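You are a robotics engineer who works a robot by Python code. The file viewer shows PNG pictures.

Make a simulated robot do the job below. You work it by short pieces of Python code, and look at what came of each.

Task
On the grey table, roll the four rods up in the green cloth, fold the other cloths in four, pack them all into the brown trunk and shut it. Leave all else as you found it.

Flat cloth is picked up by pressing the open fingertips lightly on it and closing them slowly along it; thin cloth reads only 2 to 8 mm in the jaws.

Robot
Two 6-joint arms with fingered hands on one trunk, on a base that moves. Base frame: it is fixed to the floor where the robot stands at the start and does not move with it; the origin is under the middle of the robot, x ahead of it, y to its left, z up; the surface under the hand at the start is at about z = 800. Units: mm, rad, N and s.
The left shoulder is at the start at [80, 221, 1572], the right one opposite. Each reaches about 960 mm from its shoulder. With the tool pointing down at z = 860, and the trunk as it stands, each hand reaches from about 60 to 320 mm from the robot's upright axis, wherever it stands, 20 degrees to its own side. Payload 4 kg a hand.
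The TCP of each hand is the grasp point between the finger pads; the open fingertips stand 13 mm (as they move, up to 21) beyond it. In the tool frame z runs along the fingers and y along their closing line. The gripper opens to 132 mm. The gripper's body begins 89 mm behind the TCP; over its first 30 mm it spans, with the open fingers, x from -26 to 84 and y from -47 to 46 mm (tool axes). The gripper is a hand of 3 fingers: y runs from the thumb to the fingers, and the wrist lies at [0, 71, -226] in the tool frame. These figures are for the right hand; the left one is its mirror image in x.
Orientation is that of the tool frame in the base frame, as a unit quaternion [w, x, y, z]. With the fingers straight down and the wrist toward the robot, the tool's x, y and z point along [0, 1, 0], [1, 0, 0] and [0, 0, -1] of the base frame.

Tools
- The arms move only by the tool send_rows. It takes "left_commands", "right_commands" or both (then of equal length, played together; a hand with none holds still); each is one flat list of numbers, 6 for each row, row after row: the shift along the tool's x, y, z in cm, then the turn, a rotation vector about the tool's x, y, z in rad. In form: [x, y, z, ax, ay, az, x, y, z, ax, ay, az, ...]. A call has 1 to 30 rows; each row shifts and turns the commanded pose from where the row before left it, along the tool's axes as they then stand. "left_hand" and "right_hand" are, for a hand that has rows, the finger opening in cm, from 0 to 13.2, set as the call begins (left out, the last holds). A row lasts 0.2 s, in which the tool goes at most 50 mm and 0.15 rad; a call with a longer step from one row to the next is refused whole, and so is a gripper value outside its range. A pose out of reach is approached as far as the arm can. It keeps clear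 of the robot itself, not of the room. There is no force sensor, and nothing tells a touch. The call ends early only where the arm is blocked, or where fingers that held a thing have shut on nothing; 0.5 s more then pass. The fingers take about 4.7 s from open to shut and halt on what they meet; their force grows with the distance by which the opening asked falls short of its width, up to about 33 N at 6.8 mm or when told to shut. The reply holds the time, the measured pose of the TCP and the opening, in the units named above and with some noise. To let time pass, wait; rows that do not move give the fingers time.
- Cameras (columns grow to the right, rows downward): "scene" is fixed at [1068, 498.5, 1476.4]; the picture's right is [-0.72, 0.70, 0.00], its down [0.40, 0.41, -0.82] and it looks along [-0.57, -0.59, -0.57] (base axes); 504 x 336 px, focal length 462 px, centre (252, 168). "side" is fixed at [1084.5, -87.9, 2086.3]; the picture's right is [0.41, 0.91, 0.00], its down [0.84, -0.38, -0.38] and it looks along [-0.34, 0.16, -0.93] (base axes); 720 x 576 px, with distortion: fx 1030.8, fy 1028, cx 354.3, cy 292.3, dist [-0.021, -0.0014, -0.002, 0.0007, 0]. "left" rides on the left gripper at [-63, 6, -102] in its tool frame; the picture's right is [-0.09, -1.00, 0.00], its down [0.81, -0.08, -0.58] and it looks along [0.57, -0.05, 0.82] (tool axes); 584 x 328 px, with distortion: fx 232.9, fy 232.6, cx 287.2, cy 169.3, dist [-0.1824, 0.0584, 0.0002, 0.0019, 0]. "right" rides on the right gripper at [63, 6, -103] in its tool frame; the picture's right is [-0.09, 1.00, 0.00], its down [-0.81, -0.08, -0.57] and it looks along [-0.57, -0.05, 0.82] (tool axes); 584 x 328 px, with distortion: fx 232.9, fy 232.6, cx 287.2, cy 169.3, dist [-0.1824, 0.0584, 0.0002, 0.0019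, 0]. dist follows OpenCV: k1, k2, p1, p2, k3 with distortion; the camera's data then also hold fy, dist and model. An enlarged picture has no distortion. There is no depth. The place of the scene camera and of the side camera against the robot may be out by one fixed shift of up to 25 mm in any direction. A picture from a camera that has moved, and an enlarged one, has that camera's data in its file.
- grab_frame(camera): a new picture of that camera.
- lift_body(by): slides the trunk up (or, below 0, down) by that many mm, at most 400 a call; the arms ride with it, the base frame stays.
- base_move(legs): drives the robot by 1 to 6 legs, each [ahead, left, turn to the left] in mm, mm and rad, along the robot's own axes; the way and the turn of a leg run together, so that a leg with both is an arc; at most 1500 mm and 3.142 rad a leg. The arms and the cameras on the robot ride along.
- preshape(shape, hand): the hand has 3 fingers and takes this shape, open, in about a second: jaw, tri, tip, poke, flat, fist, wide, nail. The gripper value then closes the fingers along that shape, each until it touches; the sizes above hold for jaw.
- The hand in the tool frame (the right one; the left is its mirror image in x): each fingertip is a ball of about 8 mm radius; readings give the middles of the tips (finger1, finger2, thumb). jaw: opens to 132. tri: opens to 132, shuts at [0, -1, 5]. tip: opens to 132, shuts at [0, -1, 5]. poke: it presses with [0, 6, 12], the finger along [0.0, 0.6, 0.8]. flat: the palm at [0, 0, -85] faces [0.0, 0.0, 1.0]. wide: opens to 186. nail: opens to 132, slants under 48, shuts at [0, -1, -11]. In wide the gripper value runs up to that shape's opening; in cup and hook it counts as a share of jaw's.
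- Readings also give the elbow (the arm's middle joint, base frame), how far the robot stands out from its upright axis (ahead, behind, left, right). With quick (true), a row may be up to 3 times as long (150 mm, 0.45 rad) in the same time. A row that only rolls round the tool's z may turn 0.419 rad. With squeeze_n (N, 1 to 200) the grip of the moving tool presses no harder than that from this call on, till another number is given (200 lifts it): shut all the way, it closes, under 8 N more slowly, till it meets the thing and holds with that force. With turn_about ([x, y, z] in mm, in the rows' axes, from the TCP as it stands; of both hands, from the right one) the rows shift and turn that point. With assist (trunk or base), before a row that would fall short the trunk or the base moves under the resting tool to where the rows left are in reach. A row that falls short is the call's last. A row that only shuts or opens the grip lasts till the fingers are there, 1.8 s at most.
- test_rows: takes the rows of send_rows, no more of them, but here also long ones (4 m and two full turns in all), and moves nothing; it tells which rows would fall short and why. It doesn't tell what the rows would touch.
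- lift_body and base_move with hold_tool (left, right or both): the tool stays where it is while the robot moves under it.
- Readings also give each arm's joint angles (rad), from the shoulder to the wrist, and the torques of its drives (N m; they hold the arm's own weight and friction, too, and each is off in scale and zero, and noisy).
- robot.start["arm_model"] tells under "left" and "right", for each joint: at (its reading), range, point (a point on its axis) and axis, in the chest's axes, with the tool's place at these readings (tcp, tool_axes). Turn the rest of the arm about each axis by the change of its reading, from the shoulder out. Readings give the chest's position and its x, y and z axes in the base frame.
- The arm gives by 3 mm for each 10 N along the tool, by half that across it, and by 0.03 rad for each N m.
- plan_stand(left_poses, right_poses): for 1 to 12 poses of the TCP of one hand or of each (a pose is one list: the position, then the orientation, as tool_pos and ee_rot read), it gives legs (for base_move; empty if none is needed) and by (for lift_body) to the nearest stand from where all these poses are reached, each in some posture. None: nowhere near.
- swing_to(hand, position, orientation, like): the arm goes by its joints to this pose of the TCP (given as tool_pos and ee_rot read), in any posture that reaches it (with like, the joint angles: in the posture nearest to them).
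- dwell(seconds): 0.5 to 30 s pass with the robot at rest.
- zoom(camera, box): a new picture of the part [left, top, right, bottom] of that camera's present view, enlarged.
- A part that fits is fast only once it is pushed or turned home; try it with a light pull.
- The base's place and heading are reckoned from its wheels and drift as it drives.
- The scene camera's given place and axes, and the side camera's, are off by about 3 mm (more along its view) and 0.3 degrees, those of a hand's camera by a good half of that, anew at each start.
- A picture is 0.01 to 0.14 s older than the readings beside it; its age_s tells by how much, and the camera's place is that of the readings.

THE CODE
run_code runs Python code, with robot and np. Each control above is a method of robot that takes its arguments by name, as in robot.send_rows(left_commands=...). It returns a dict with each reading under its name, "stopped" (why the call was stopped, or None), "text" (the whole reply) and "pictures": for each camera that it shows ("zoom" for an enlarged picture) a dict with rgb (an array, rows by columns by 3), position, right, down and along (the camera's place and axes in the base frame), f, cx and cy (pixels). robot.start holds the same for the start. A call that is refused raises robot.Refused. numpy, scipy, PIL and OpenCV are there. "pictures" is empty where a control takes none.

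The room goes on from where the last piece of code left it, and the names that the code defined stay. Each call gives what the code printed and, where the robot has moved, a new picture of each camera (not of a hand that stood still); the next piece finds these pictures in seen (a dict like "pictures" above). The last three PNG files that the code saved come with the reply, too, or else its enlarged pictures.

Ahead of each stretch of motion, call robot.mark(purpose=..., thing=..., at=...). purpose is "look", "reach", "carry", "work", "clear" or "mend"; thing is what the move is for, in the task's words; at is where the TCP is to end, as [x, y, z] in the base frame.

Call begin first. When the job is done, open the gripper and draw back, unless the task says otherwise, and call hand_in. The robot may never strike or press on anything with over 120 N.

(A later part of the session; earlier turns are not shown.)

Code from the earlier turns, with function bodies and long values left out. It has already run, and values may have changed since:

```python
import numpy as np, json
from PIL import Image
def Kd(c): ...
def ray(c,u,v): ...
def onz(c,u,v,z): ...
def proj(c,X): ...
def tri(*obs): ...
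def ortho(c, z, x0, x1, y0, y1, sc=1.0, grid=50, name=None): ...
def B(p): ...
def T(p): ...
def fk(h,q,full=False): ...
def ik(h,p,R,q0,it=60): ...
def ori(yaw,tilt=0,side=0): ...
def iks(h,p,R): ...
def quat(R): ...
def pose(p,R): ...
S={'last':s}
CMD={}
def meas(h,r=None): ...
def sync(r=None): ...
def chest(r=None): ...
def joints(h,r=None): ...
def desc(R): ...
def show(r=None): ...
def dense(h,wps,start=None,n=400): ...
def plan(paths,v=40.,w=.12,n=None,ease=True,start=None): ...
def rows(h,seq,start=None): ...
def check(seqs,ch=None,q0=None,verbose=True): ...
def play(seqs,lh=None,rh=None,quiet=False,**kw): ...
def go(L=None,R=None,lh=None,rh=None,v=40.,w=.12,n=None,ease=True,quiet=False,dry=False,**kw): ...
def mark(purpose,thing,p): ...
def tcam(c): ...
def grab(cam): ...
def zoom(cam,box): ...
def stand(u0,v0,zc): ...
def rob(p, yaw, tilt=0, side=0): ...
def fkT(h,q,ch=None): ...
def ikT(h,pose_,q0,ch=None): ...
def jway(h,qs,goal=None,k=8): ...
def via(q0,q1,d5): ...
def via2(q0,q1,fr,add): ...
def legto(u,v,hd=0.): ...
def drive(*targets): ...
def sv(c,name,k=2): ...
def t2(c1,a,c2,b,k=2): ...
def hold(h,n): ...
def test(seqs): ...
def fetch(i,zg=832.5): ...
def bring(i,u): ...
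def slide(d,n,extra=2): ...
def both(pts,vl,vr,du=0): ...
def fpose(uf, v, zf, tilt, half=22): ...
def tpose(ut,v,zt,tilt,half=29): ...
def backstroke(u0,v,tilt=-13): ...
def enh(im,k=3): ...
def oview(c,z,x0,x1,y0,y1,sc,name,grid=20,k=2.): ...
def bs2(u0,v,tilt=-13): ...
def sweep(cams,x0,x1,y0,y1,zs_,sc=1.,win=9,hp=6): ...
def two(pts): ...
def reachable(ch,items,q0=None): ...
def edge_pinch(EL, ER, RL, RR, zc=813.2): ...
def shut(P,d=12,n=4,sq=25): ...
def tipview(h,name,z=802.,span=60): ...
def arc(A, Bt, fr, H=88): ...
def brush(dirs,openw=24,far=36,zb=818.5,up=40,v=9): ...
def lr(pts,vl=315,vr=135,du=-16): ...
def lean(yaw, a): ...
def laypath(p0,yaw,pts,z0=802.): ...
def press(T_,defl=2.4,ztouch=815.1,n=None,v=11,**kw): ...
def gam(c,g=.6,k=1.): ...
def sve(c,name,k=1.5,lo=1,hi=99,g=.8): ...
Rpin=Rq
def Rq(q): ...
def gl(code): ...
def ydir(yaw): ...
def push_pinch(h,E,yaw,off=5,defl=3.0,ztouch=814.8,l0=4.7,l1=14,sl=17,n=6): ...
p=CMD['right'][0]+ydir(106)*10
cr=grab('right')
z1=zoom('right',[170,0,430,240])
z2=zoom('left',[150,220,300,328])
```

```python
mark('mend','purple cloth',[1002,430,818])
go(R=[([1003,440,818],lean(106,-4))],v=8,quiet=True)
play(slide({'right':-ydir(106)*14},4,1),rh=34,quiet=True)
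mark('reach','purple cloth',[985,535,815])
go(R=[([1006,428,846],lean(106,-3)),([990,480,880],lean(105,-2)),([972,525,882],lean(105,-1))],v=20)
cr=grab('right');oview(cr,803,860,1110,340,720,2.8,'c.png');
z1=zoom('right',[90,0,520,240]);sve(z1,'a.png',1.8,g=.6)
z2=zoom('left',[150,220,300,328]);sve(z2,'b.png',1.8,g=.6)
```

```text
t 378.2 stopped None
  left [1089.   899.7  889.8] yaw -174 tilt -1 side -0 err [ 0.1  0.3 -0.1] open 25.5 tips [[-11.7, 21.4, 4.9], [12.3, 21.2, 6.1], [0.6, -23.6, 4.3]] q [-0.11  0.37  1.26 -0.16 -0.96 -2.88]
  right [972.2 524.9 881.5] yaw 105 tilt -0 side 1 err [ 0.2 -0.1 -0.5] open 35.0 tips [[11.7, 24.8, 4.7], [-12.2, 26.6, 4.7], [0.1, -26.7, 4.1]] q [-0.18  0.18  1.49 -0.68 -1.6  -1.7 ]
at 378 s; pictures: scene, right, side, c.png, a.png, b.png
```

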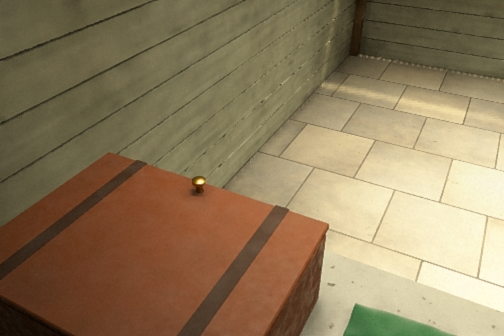

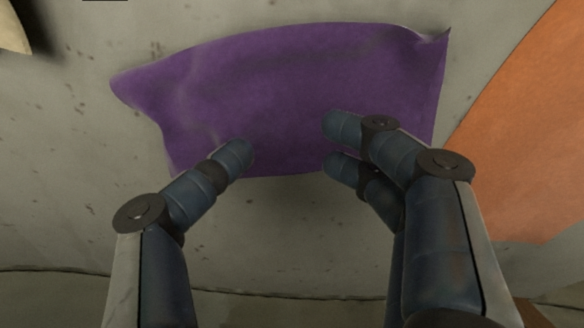

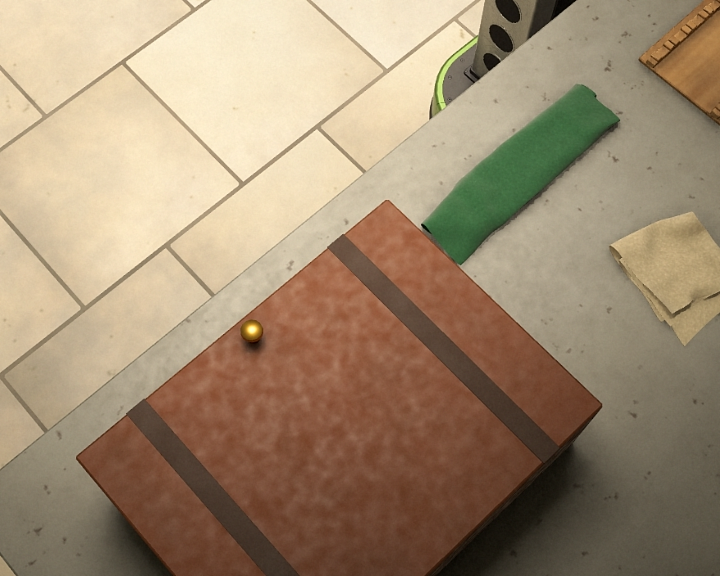

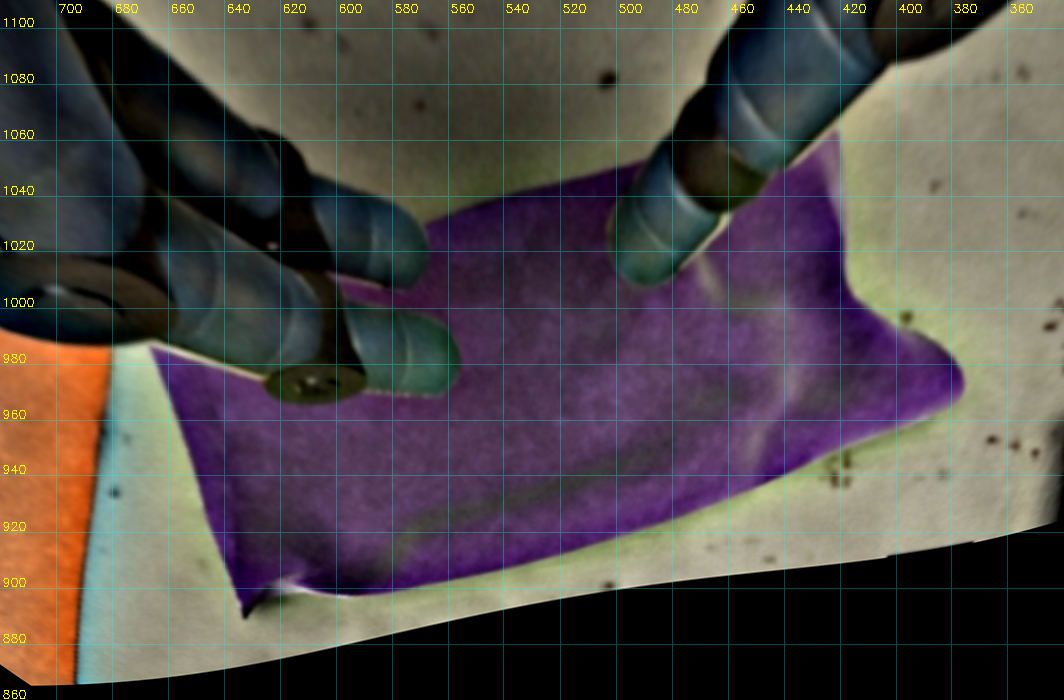

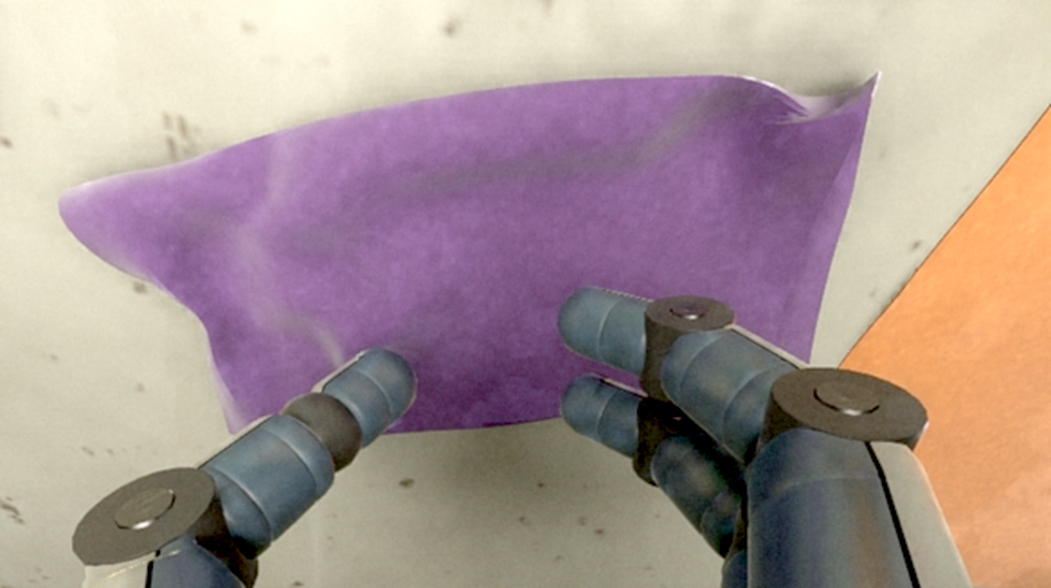

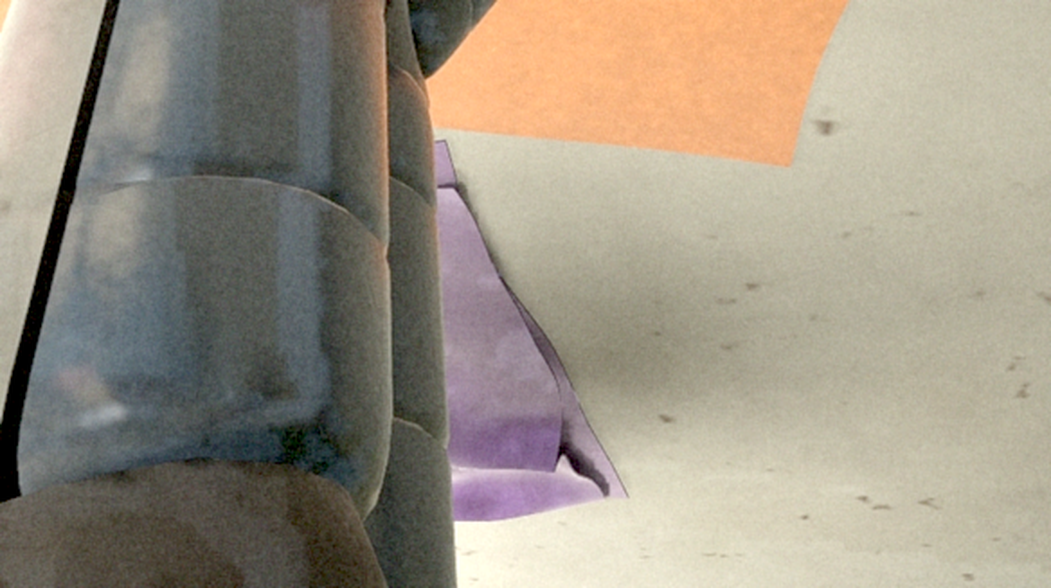

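```python
Rm=lean(105.5,-1)
go(R=[([987,536,838],Rm)],rh=58,n=6,quiet=True)
press({'right':(987,536,Rm)},defl=3.2,ztouch=815.9)
r=play(hold('right',16),rh=0,squeeze_n=7)
cr=grab('right');sve(cr,'b.png',2,g=.6)
```

```text
right free [0.5 0.1 0. ] cmd z 812.7 meas [987.  536.2 814.9] give 2.2
t 387.5 stopped None
  left [1088.7  899.8  890.1] yaw -174 tilt -1 side -0 err [-0.2  0.4  0.2] open 25.5 tips [[-11.7, 21.4, 4.9], [12.3, 21.2, 6.1], [0.6, -23.6, 4.3]] q [-0.11  0.37  1.26 -0.16 -0.96 -2.88]
  right [987.7 535.6 814.8] yaw 105 tilt -0 side 1 err [ 1.1 -0.3  2.1] open 4.8 tips [[11.5, 2.8, 4.3], [-12.0, 2.9, 5.4], [0.2, -15.6, 3.8]] q [-0.2   0.26  1.2  -0.69 -1.43 -1.55]
at 388 s; pictures: scene, right, side, b.png
```

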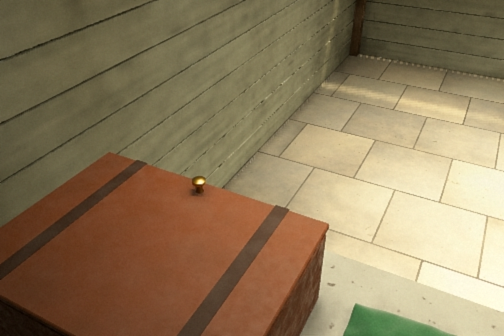

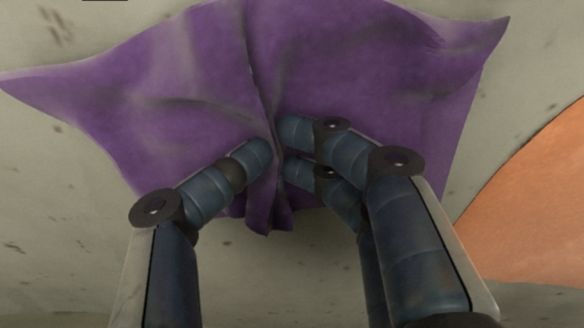

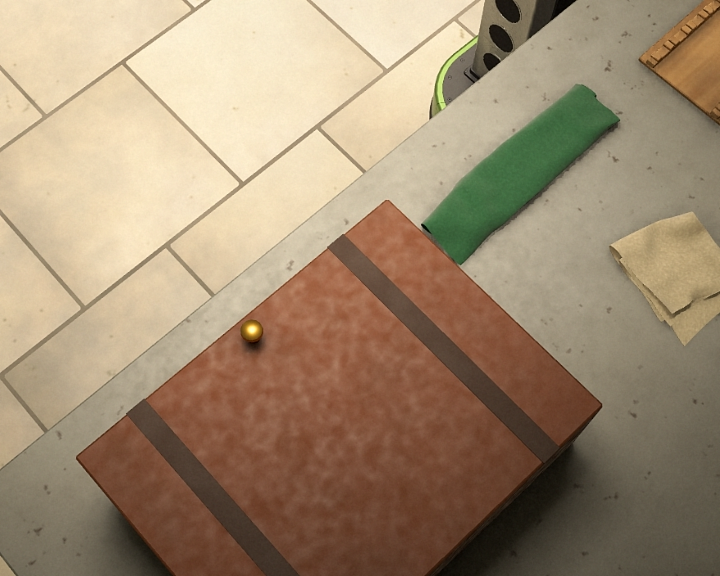

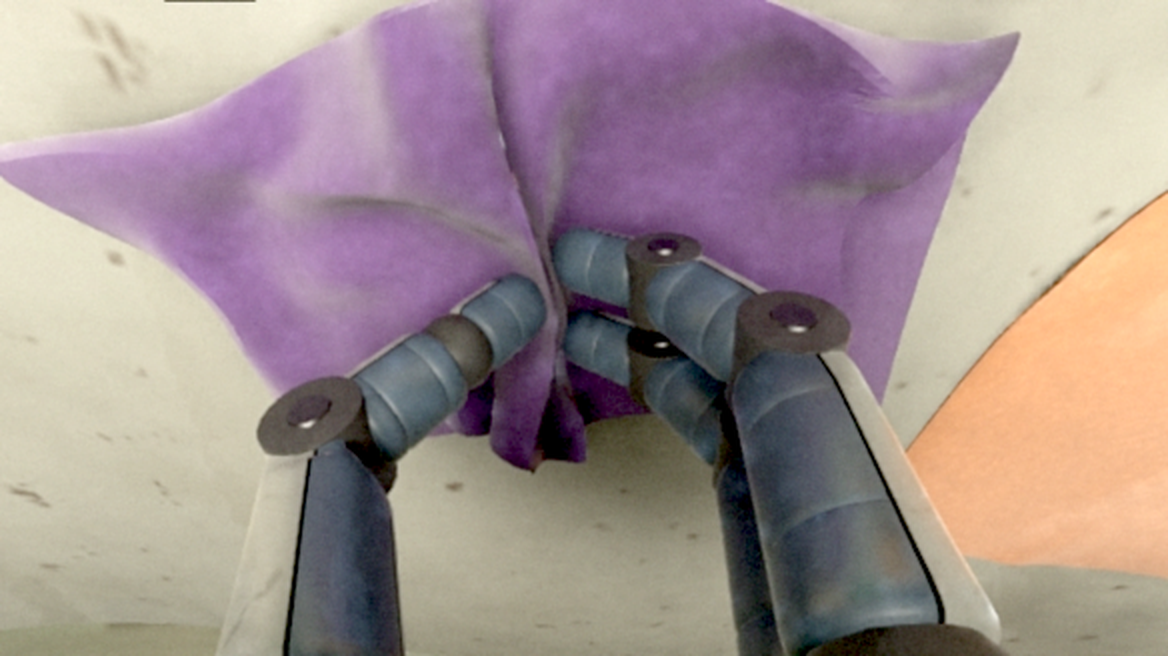

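```python
c0=cr
play(hold('right',3),rh=0,squeeze_n=25)
mark('work','purple cloth',[900,560,826])
go(R=[([987,536,858],Rm)],v=8)
cr=grab('right');sve(cr,'b.png',2,g=.6)
a=oview(c0,803,880,1100,380,700,2.5,None);b=oview(cr,803,880,1100,380,700,2.5,None);Image.fromarray(np.vstack([a,b])).save('c.png')
z2=zoom('left',[150,220,300,328]);sve(z2,'a.png',1.8,g=.6)
```

```text
t 388.2 stopped None
  left [1088.7  899.8  890.1] yaw -174 tilt -1 side -0 err [-0.2  0.4  0.2] open 25.5 tips [[-11.7, 21.4, 4.9], [12.3, 21.2, 6.1], [0.6, -23.6, 4.3]] q [-0.11  0.37  1.26 -0.16 -0.96 -2.88]
  right [987.5 535.8 814.6] yaw 105 tilt -0 side 1 err [ 1.  -0.1  1.9] open 4.0 tips [[12.3, 1.8, 3.7], [-11.9, 2.0, 4.9], [-0.5, -14.8, 2.2]] q [-0.2   0.26  1.2  -0.69 -1.43 -1.55]
t 390.2 stopped None
  left [1088.9  899.7  889.9] yaw -174 tilt -1 side -0 err [-0.   0.3  0. ] open 25.5 tips [[-11.7, 21.4, 4.9], [12.3, 21.2, 6.1], [0.6, -23.6, 4.3]] q [-0.11  0.36  1.26 -0.16 -0.96 -2.88]
  right [986.7 536.  857.1] yaw 105 tilt -0 side 1 err [-0.3  0.  -0.9] open 4.2 tips [[12.3, 1.8, 3.7], [-11.9, 2.0, 4.9], [-0.5, -14.8, 2.2]] q [-0.2   0.23  1.36 -0.68 -1.54 -1.64]
at 393 s; pictures: scene, right, side, b.png, c.png, a.png
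```

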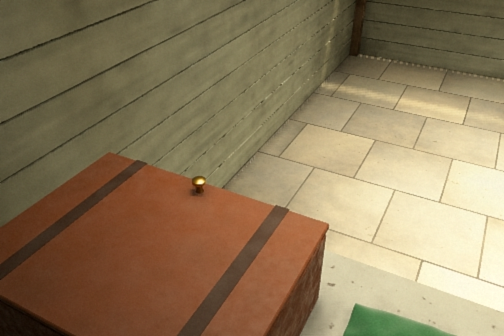

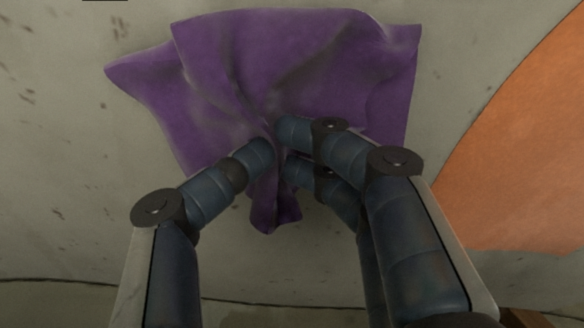

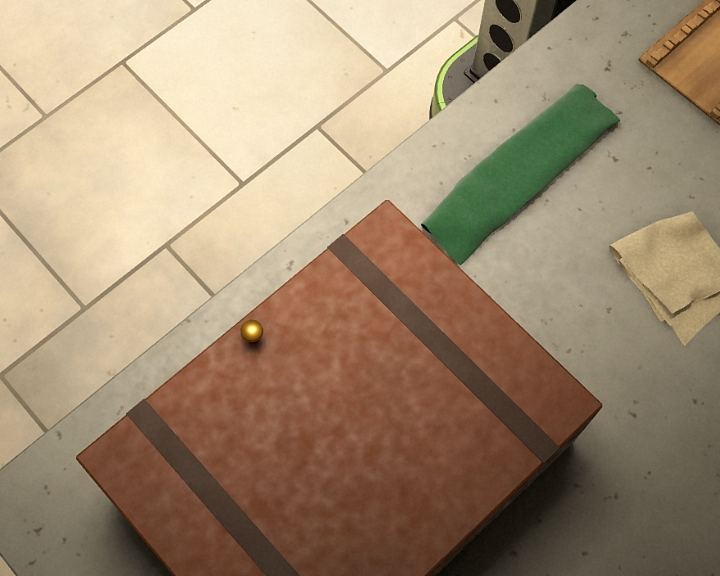

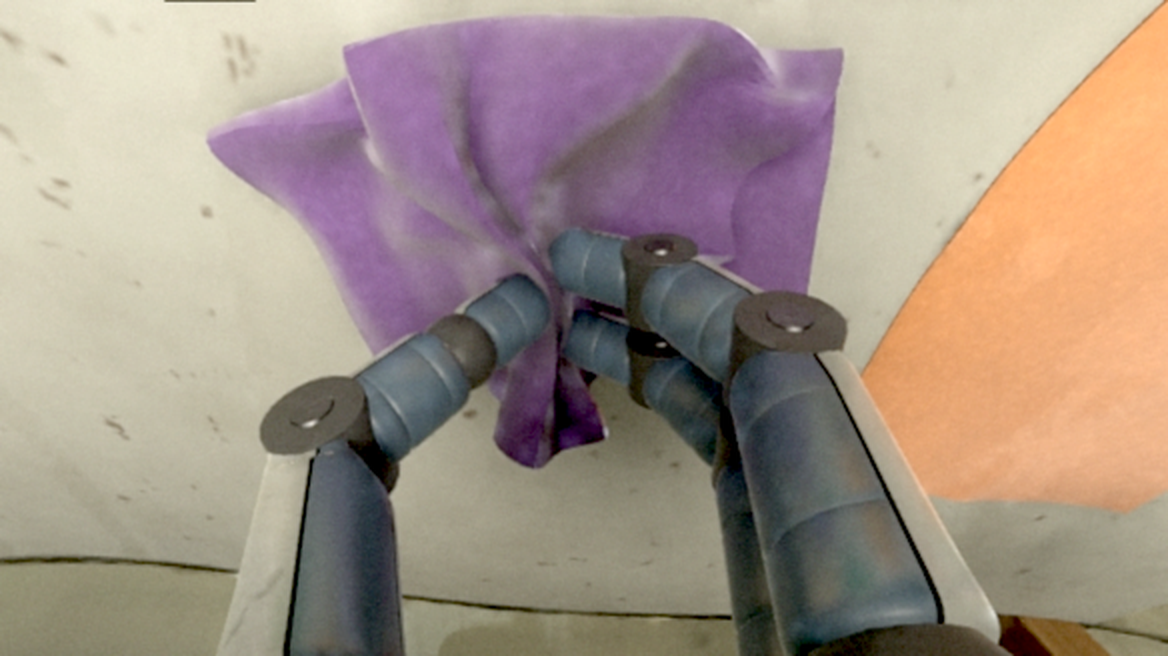

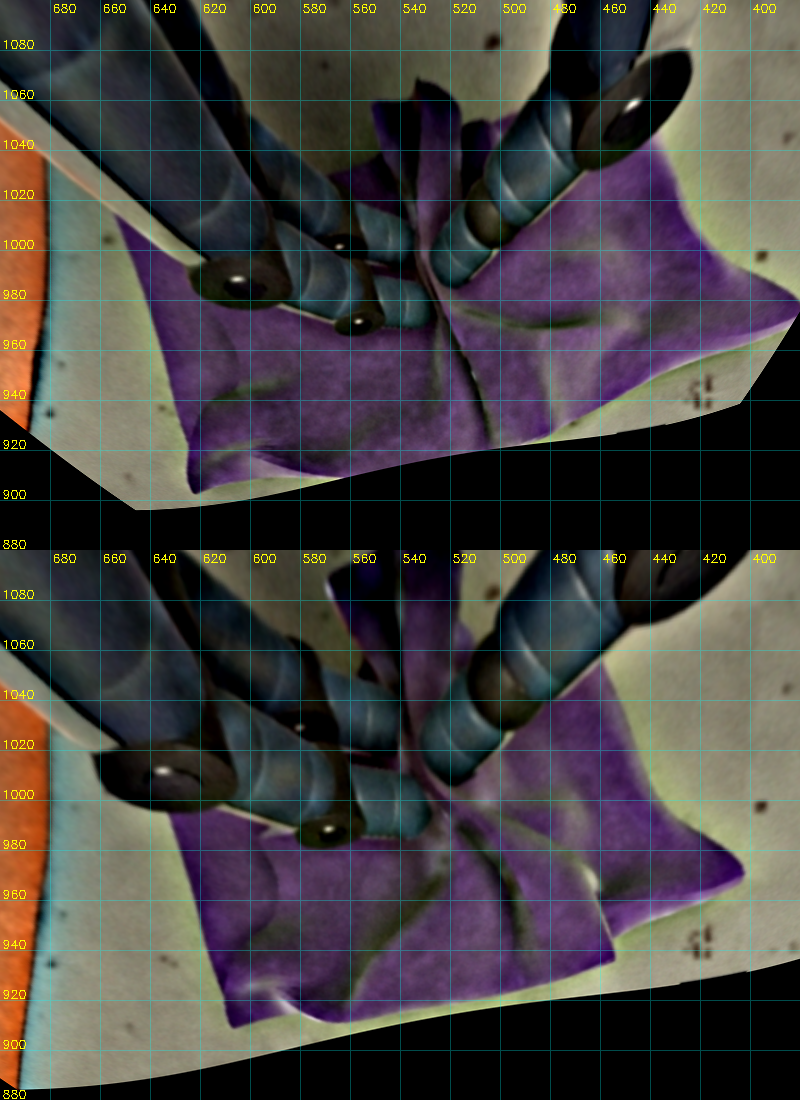

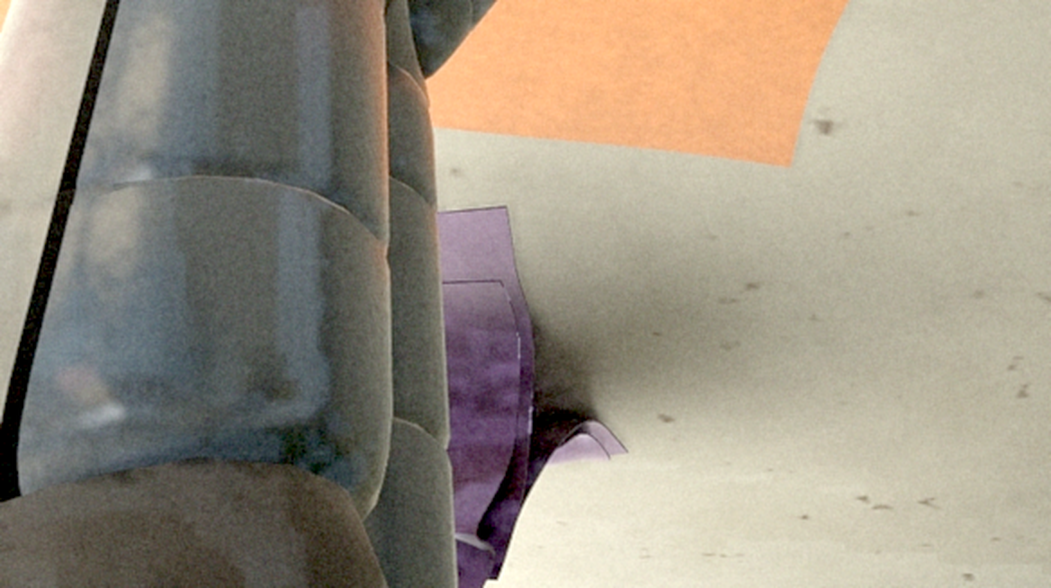

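```python
mark('mend','purple cloth',[987,536,815])
go(R=[([987,536,830],Rm)],v=8,quiet=True)
press({'right':(987,536,Rm)},defl=1.6,ztouch=815.0,v=8)
play(hold('right',13),rh=68,squeeze_n=200,quiet=True)
go(R=[([985,536,850],Rm),([972,533,885],Rm)],v=16)
cr=grab('right');oview(cr,803,860,1110,340,720,2.8,'c.png');
z1=zoom('right',[90,0,520,240]);sve(z1,'a.png',1.8,g=.6)
z2=zoom('left',[150,220,300,328]);sve(z2,'b.png',1.8,g=.6)
```

```text
right free [ 0.6 -0.2 -0.1] cmd z 813.5 meas [987.3 536.4 815.4] give 2.0
t 401.1 stopped None
  left [1088.8  899.8  889.9] yaw -174 tilt -1 side -0 err [-0.1  0.3  0. ] open 25.5 tips [[-11.7, 21.4, 4.9], [12.3, 21.2, 6.1], [0.6, -23.6, 4.3]] q [-0.11  0.37  1.26 -0.16 -0.96 -2.88]
  right [972.3 533.3 883.9] yaw 105 tilt -0 side 1 err [ 0.3  0.3 -1.1] open 67.5 tips [[11.3, 42.3, 4.7], [-12.4, 42.4, 5.1], [0.6, -42.9, 4.5]] q [-0.2   0.19  1.5  -0.68 -1.61 -1.7 ]
at 401 s; pictures: scene, right, side, c.png, a.png, b.png
```

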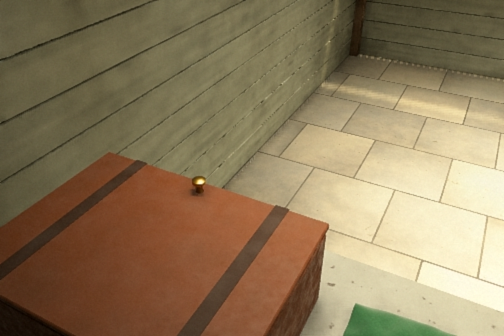

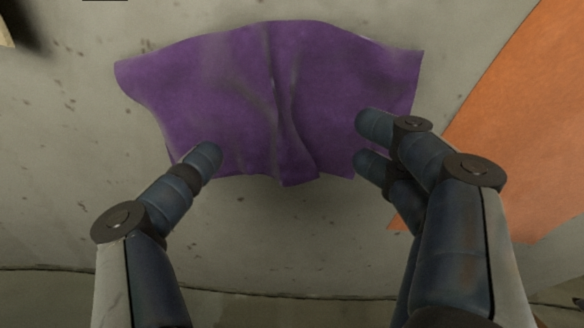

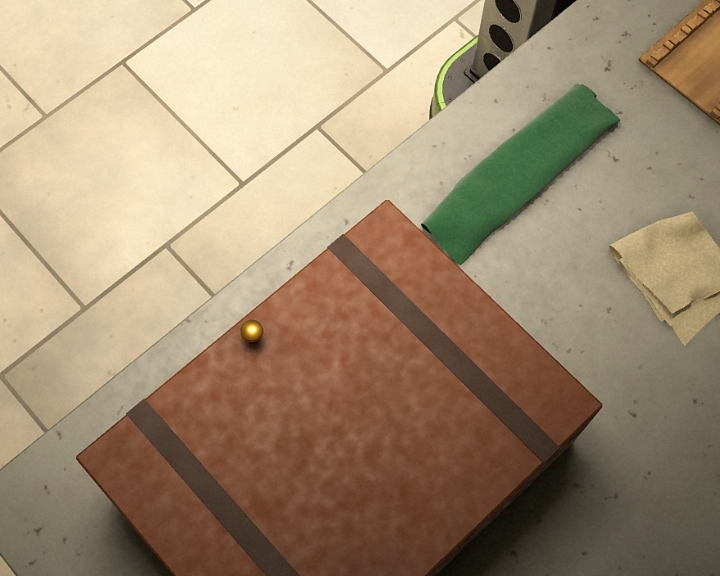

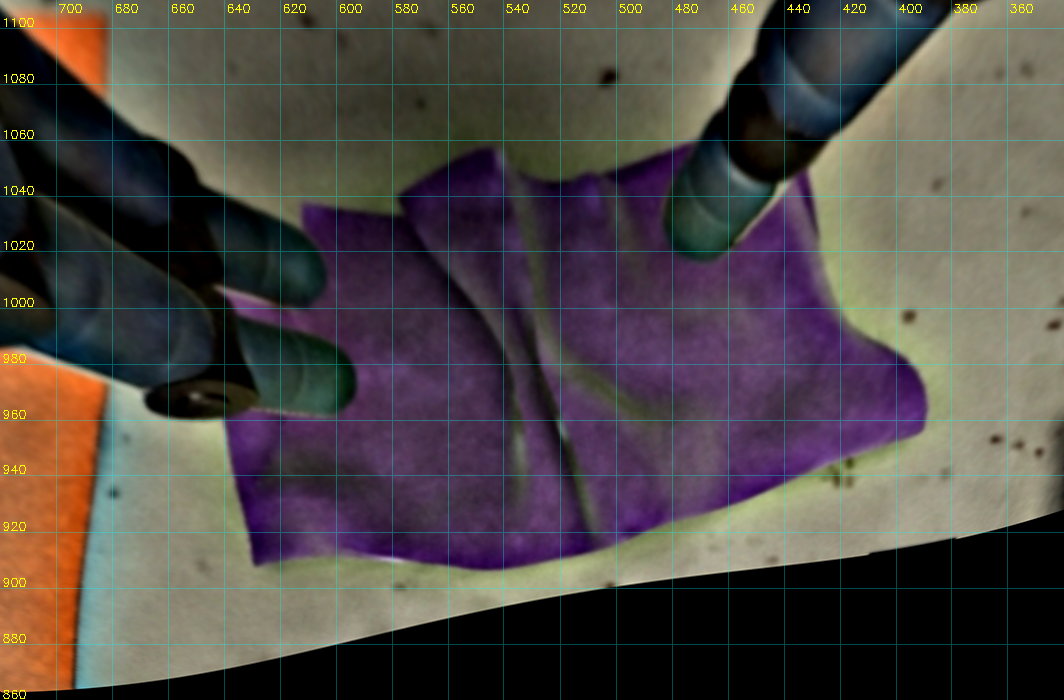

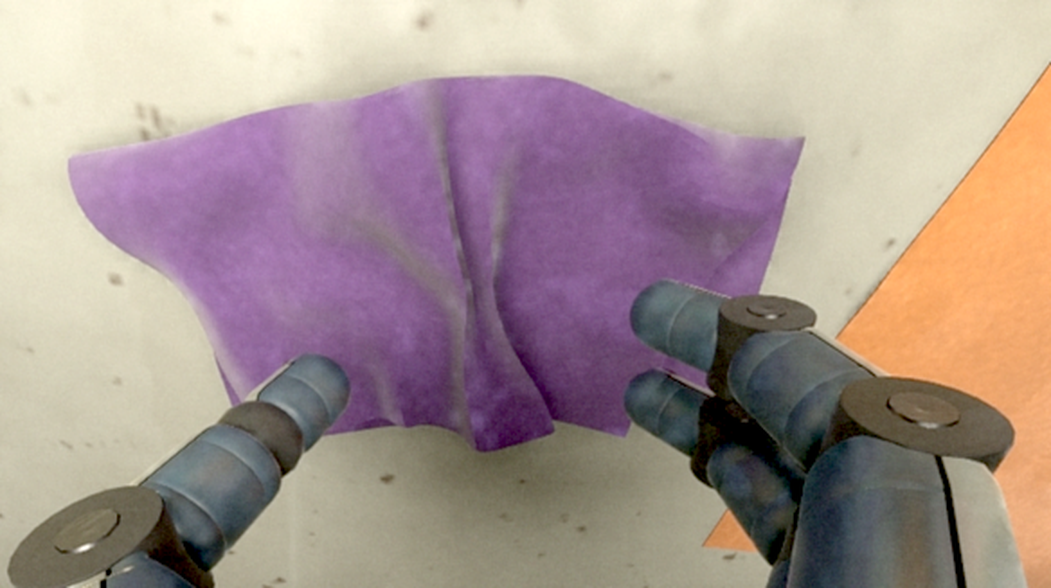

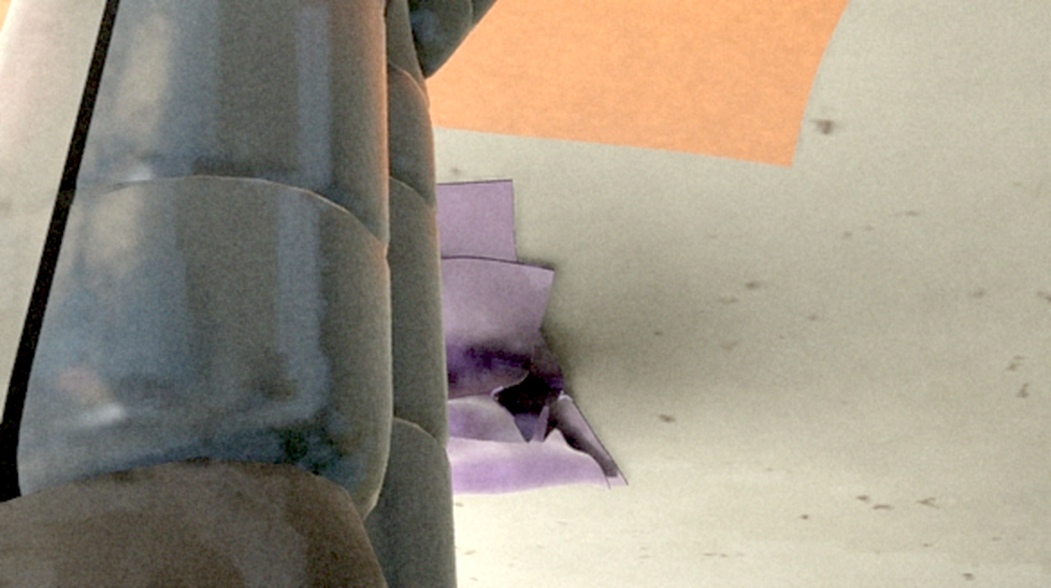

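```python
mark('reach','orange cloth',[1094,913,814])
RL=lean(185,-1.2);RR=lean(181,-1.2)
W=dict(L=[([1092,905,885],RL),([1094,912,866],RL)],R=[([1035,640,890],lean(145,0)),([1089,712,866],RR)])
go(**W,dry=True)
go(**W,rh=25)
cl=grab('left');cr=grab('right')
a=oview(cl,802,820,1160,780,1000,2.5,None);b=oview(cr,802,820,1160,630,850,2.5,None);Image.fromarray(np.hstack([a,b])).save('a.png')
```

```text
left 13 rows; ik err 0.0 margins [1.76 1.53 1.1  2.7  1.05 0.09] max dq 0.03 end [-0.08  0.4   1.13 -0.14 -0.87 -2.91]
right 13 rows; ik err 0.0 margins [1.49 1.36 0.92 2.19 0.42 0.34] max dq 0.11 end [-0.37  0.51  0.96 -0.29 -0.85 -2.66]
t 405.0 stopped None
  left [1094.1  912.5  866.7] yaw -175 tilt -1 side -0 err [0.1 0.5 0.7] open 25.5 tips [[-11.7, 21.4, 4.9], [12.3, 21.2, 6.1], [0.6, -23.6, 4.3]] q [-0.09  0.38  1.17 -0.14 -0.88 -2.91]
  right [1089.6  712.6  865.4] yaw -179 tilt -1 side 0 err [ 0.6  0.6 -0.6] open 24.2 tips [[11.6, 19.9, 5.5], [-11.9, 20.1, 4.8], [0.1, -21.0, 4.4]] q [-0.38  0.5   0.99 -0.29 -0.86 -2.66]
at 405 s; pictures: scene, right, left, side, a.png
```

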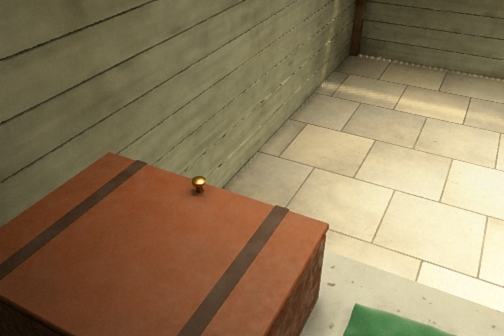

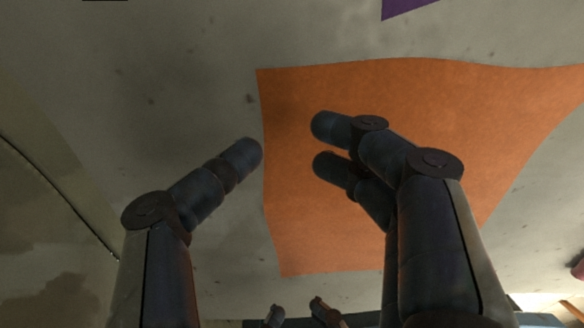

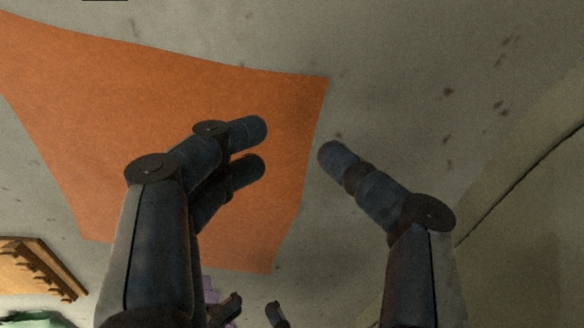

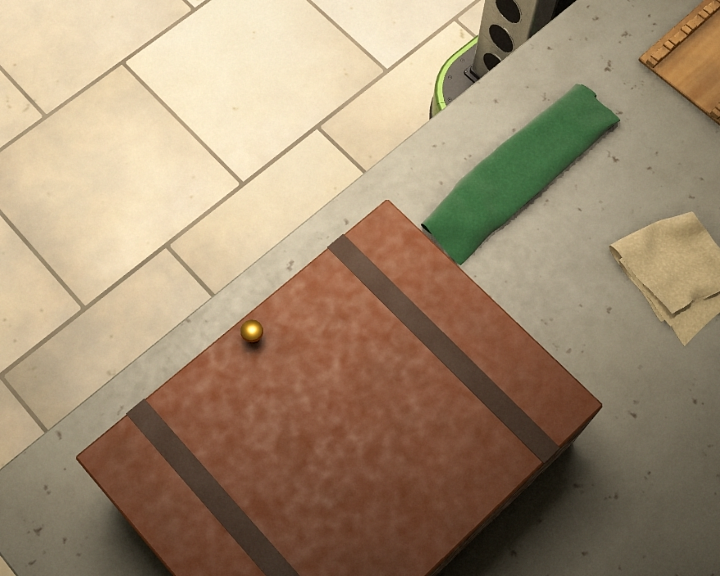

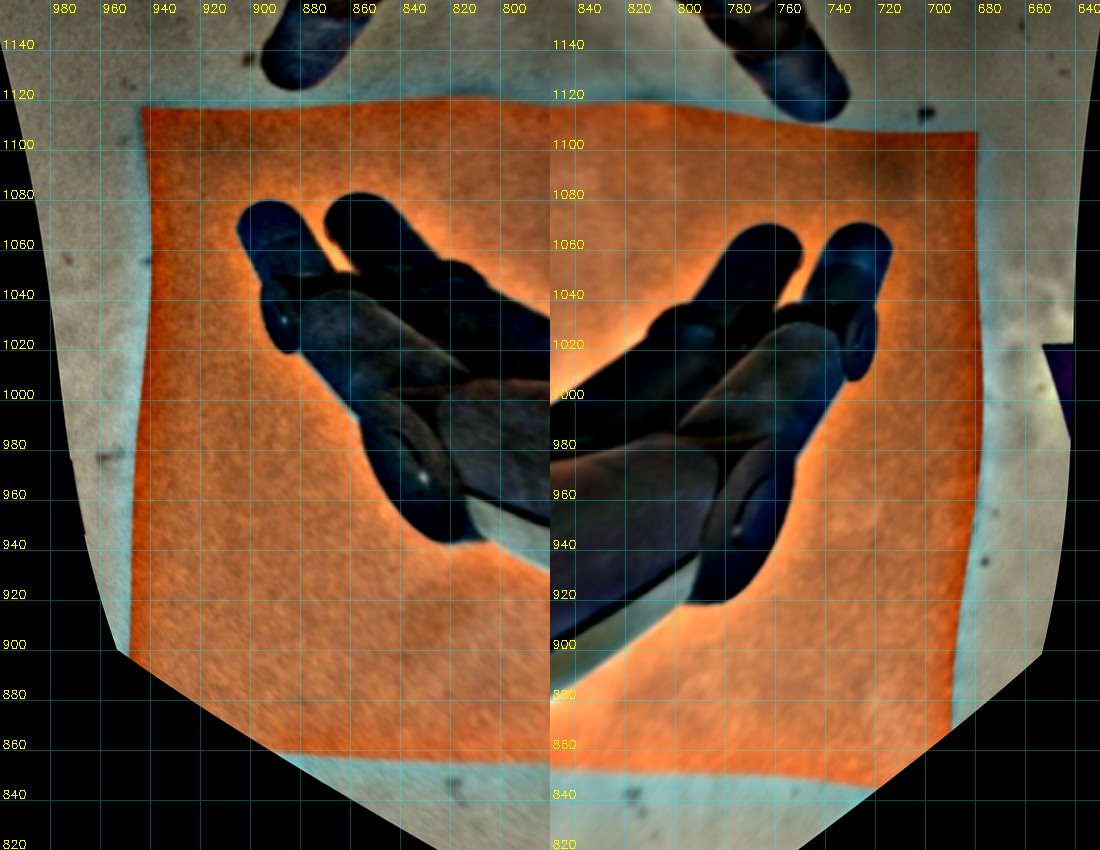

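```python
RL=lean(185,-1.8);RR=lean(181,-1.5)
go(L=[([1092.5,911,837],RL)],R=[([1085,709,837],RR)],v=11,quiet=True)
press({'left':(1092.5,911,RL),'right':(1085,709,RR)},defl=2.2,ztouch=815.2)
play(slide({'left':ydir(185)*12+[0,0,-.3],'right':ydir(181)*12+[0,0,-.3]},4,2),lh=0,rh=0,squeeze_n=25)
mark('work','orange cloth',[884,905,821])
go(L=[([1068,909,840],RL)],R=[([1060,709,840],RR)],v=9)
cl=grab('left');cr=grab('right')
im=np.vstack([cl['rgb'],cr['rgb']]);im=(255*(im/255.)**.65).astype(np.uint8);Image.fromarray(im).resize((1168,1312),Image.LANCZOS).save('b.png')
```

```text
left free [-0.1  0.2  0.4] cmd z 812.6 meas [1093.1  910.7  815.5] give 2.5
right free [ 0.5 -0.3  0.3] cmd z 812.7 meas [1085.4  709.1  815.3] give 2.3
t 410.3 stopped None
  left [1081.5  908.6  816. ] yaw -175 tilt -2 side -0 err [ 0.8 -1.1  3.7] open 0.0 tips [[-11.6, 5.2, 4.8], [12.0, 4.4, 6.0], [0.2, -7.8, 4.0]] q [-0.09  0.39  1.01 -0.17 -0.74 -2.87]
  right [1074.1  709.6  815.9] yaw -179 tilt -1 side 0 err [1.6 0.6 3.5] open 0.0 tips [[12.4, 4.7, 4.7], [-12.6, 5.4, 6.7], [0.0, -8.8, 4.2]] q [-0.38  0.5   0.83 -0.34 -0.72 -2.59]
t 412.4 stopped None
  left [1068.3  907.3  840.2] yaw -175 tilt -2 side -0 err [ 0.3 -1.7  0.2] open 0.0 tips [[-12.8, 4.8, 3.5], [12.0, 4.4, 6.0], [0.1, -5.5, 2.8]] q [-0.1   0.33  1.18 -0.15 -0.85 -2.89]
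  right [1060.2  710.4  840. ] yaw -179 tilt -1 side 0 err [0.2 1.4 0. ] open 0.0 tips [[11.8, 3.8, 5.1], [-11.2, 4.1, 4.9], [0.3, -8.4, 2.9]] q [-0.39  0.42  1.04 -0.31 -0.84 -2.63]
at 414 s; pictures: scene, right, left, side, b.png
```

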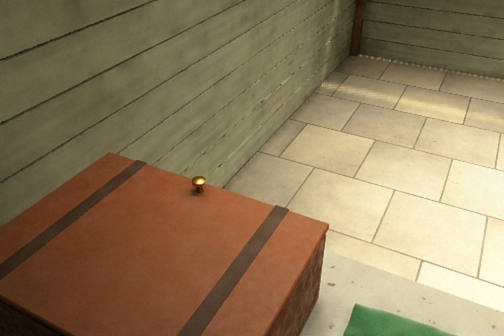

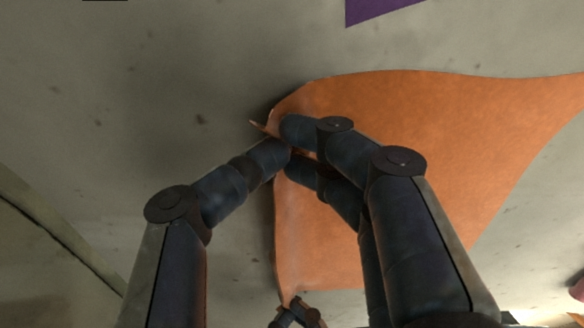

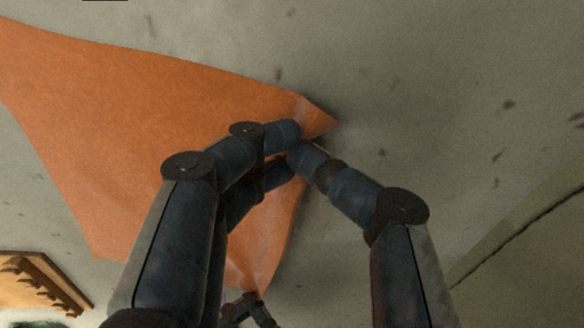

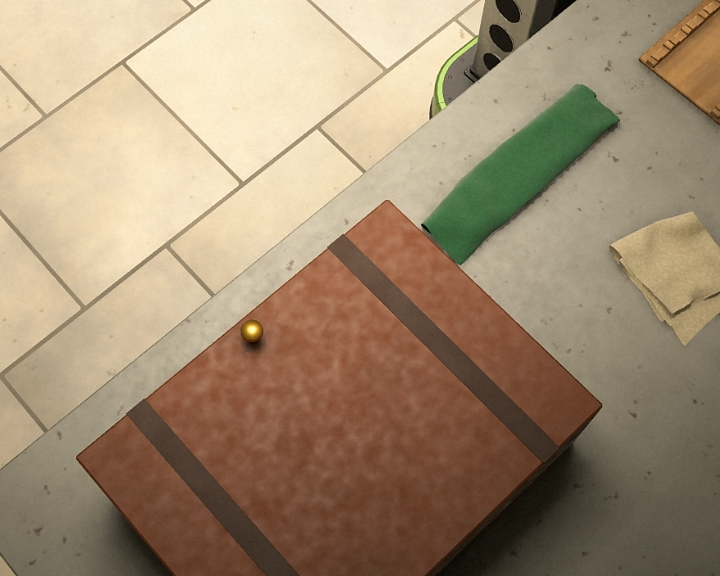

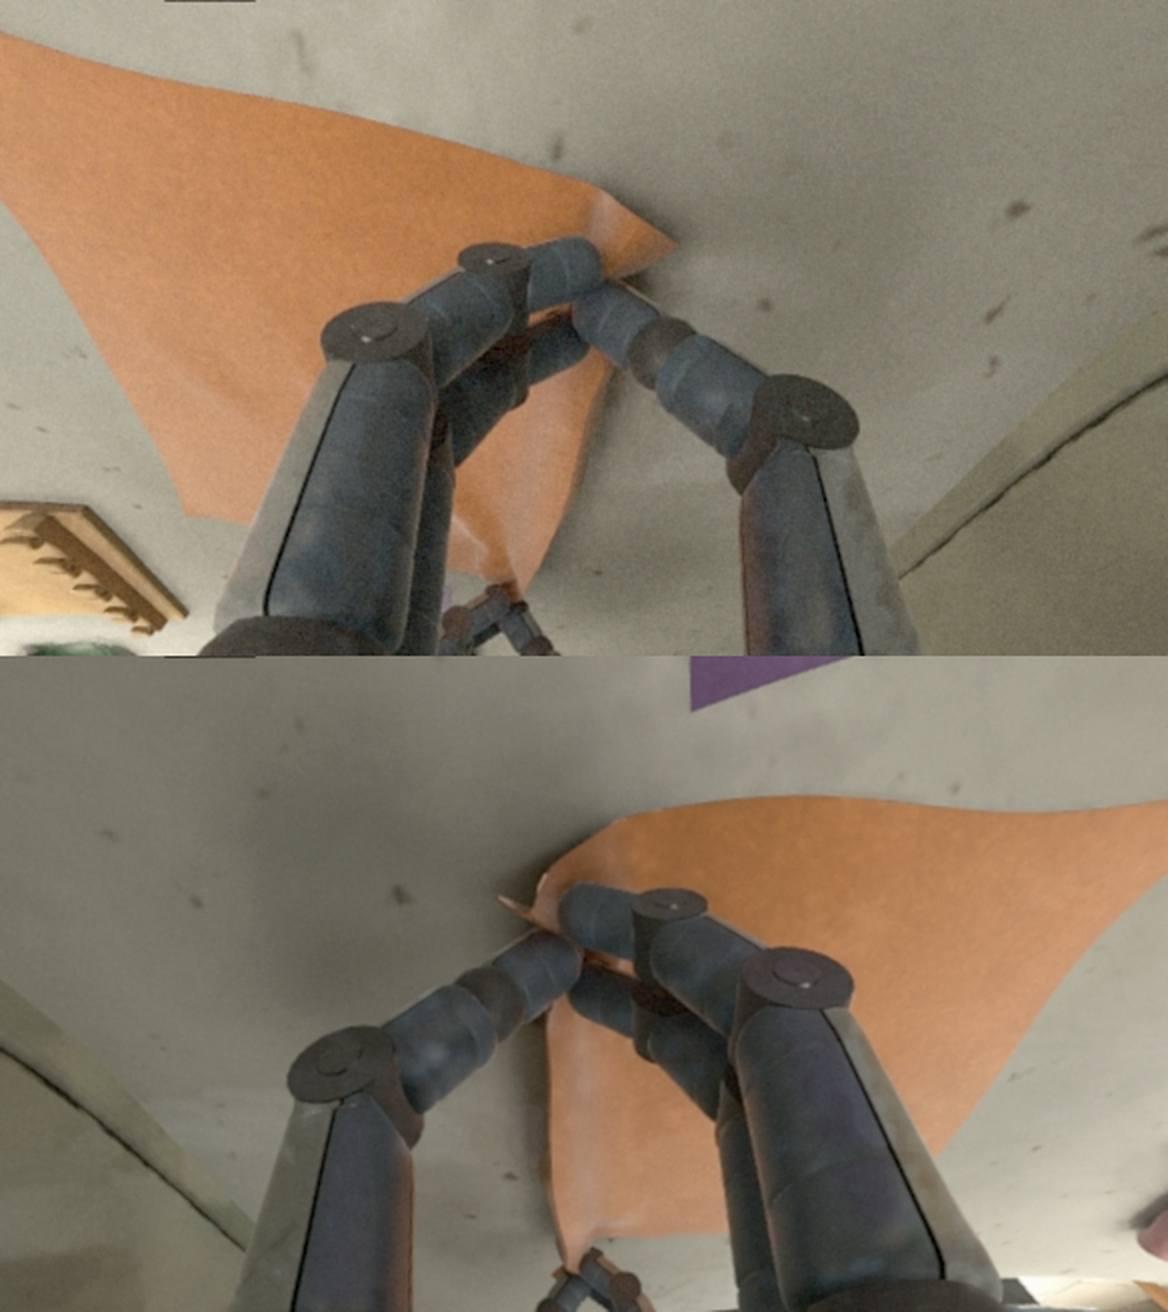

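```python
go(L=[([1030,907,866],RL),([970,905,870],RL),([912,903,843],RL)],R=[([1022,709,866],RR),([962,707,870],RR),([902,706,843],RR)],v=19)
cl=grab('left');cr=grab('right')
im=np.vstack([cl['rgb'],cr['rgb']]);im=(255*(im/255.)**.65).astype(np.uint8);Image.fromarray(im).resize((1168,1312),Image.LANCZOS).save('b.png')
a=oview(cl,802,800,1040,780,1000,2.5,None);b=oview(cr,802,800,1040,630,850,2.5,None);Image.fromarray(np.hstack([a,b])).save('a.png')
```

```text
t 416.8 stopped None
  left [912.3 901.6 844.1] yaw -175 tilt -2 side -0 err [ 0.3 -1.4  1.1] open 0.0 tips [[-12.8, 4.8, 3.5], [12.0, 4.4, 6.0], [0.1, -5.5, 2.8]] q [-0.16 -0.1   1.72 -0.18 -0.97 -2.84]
  right [902.4 707.2 842.8] yaw -179 tilt -1 side -0 err [ 0.4  1.2 -0.2] open 0.0 tips [[11.8, 3.8, 5.1], [-12.2, 3.2, 5.3], [0.4, -5.9, 2.7]] q [-0.54  0.    1.6  -0.37 -1.03 -2.52]
at 417 s; pictures: scene, right, left, side, b.png, a.png
```

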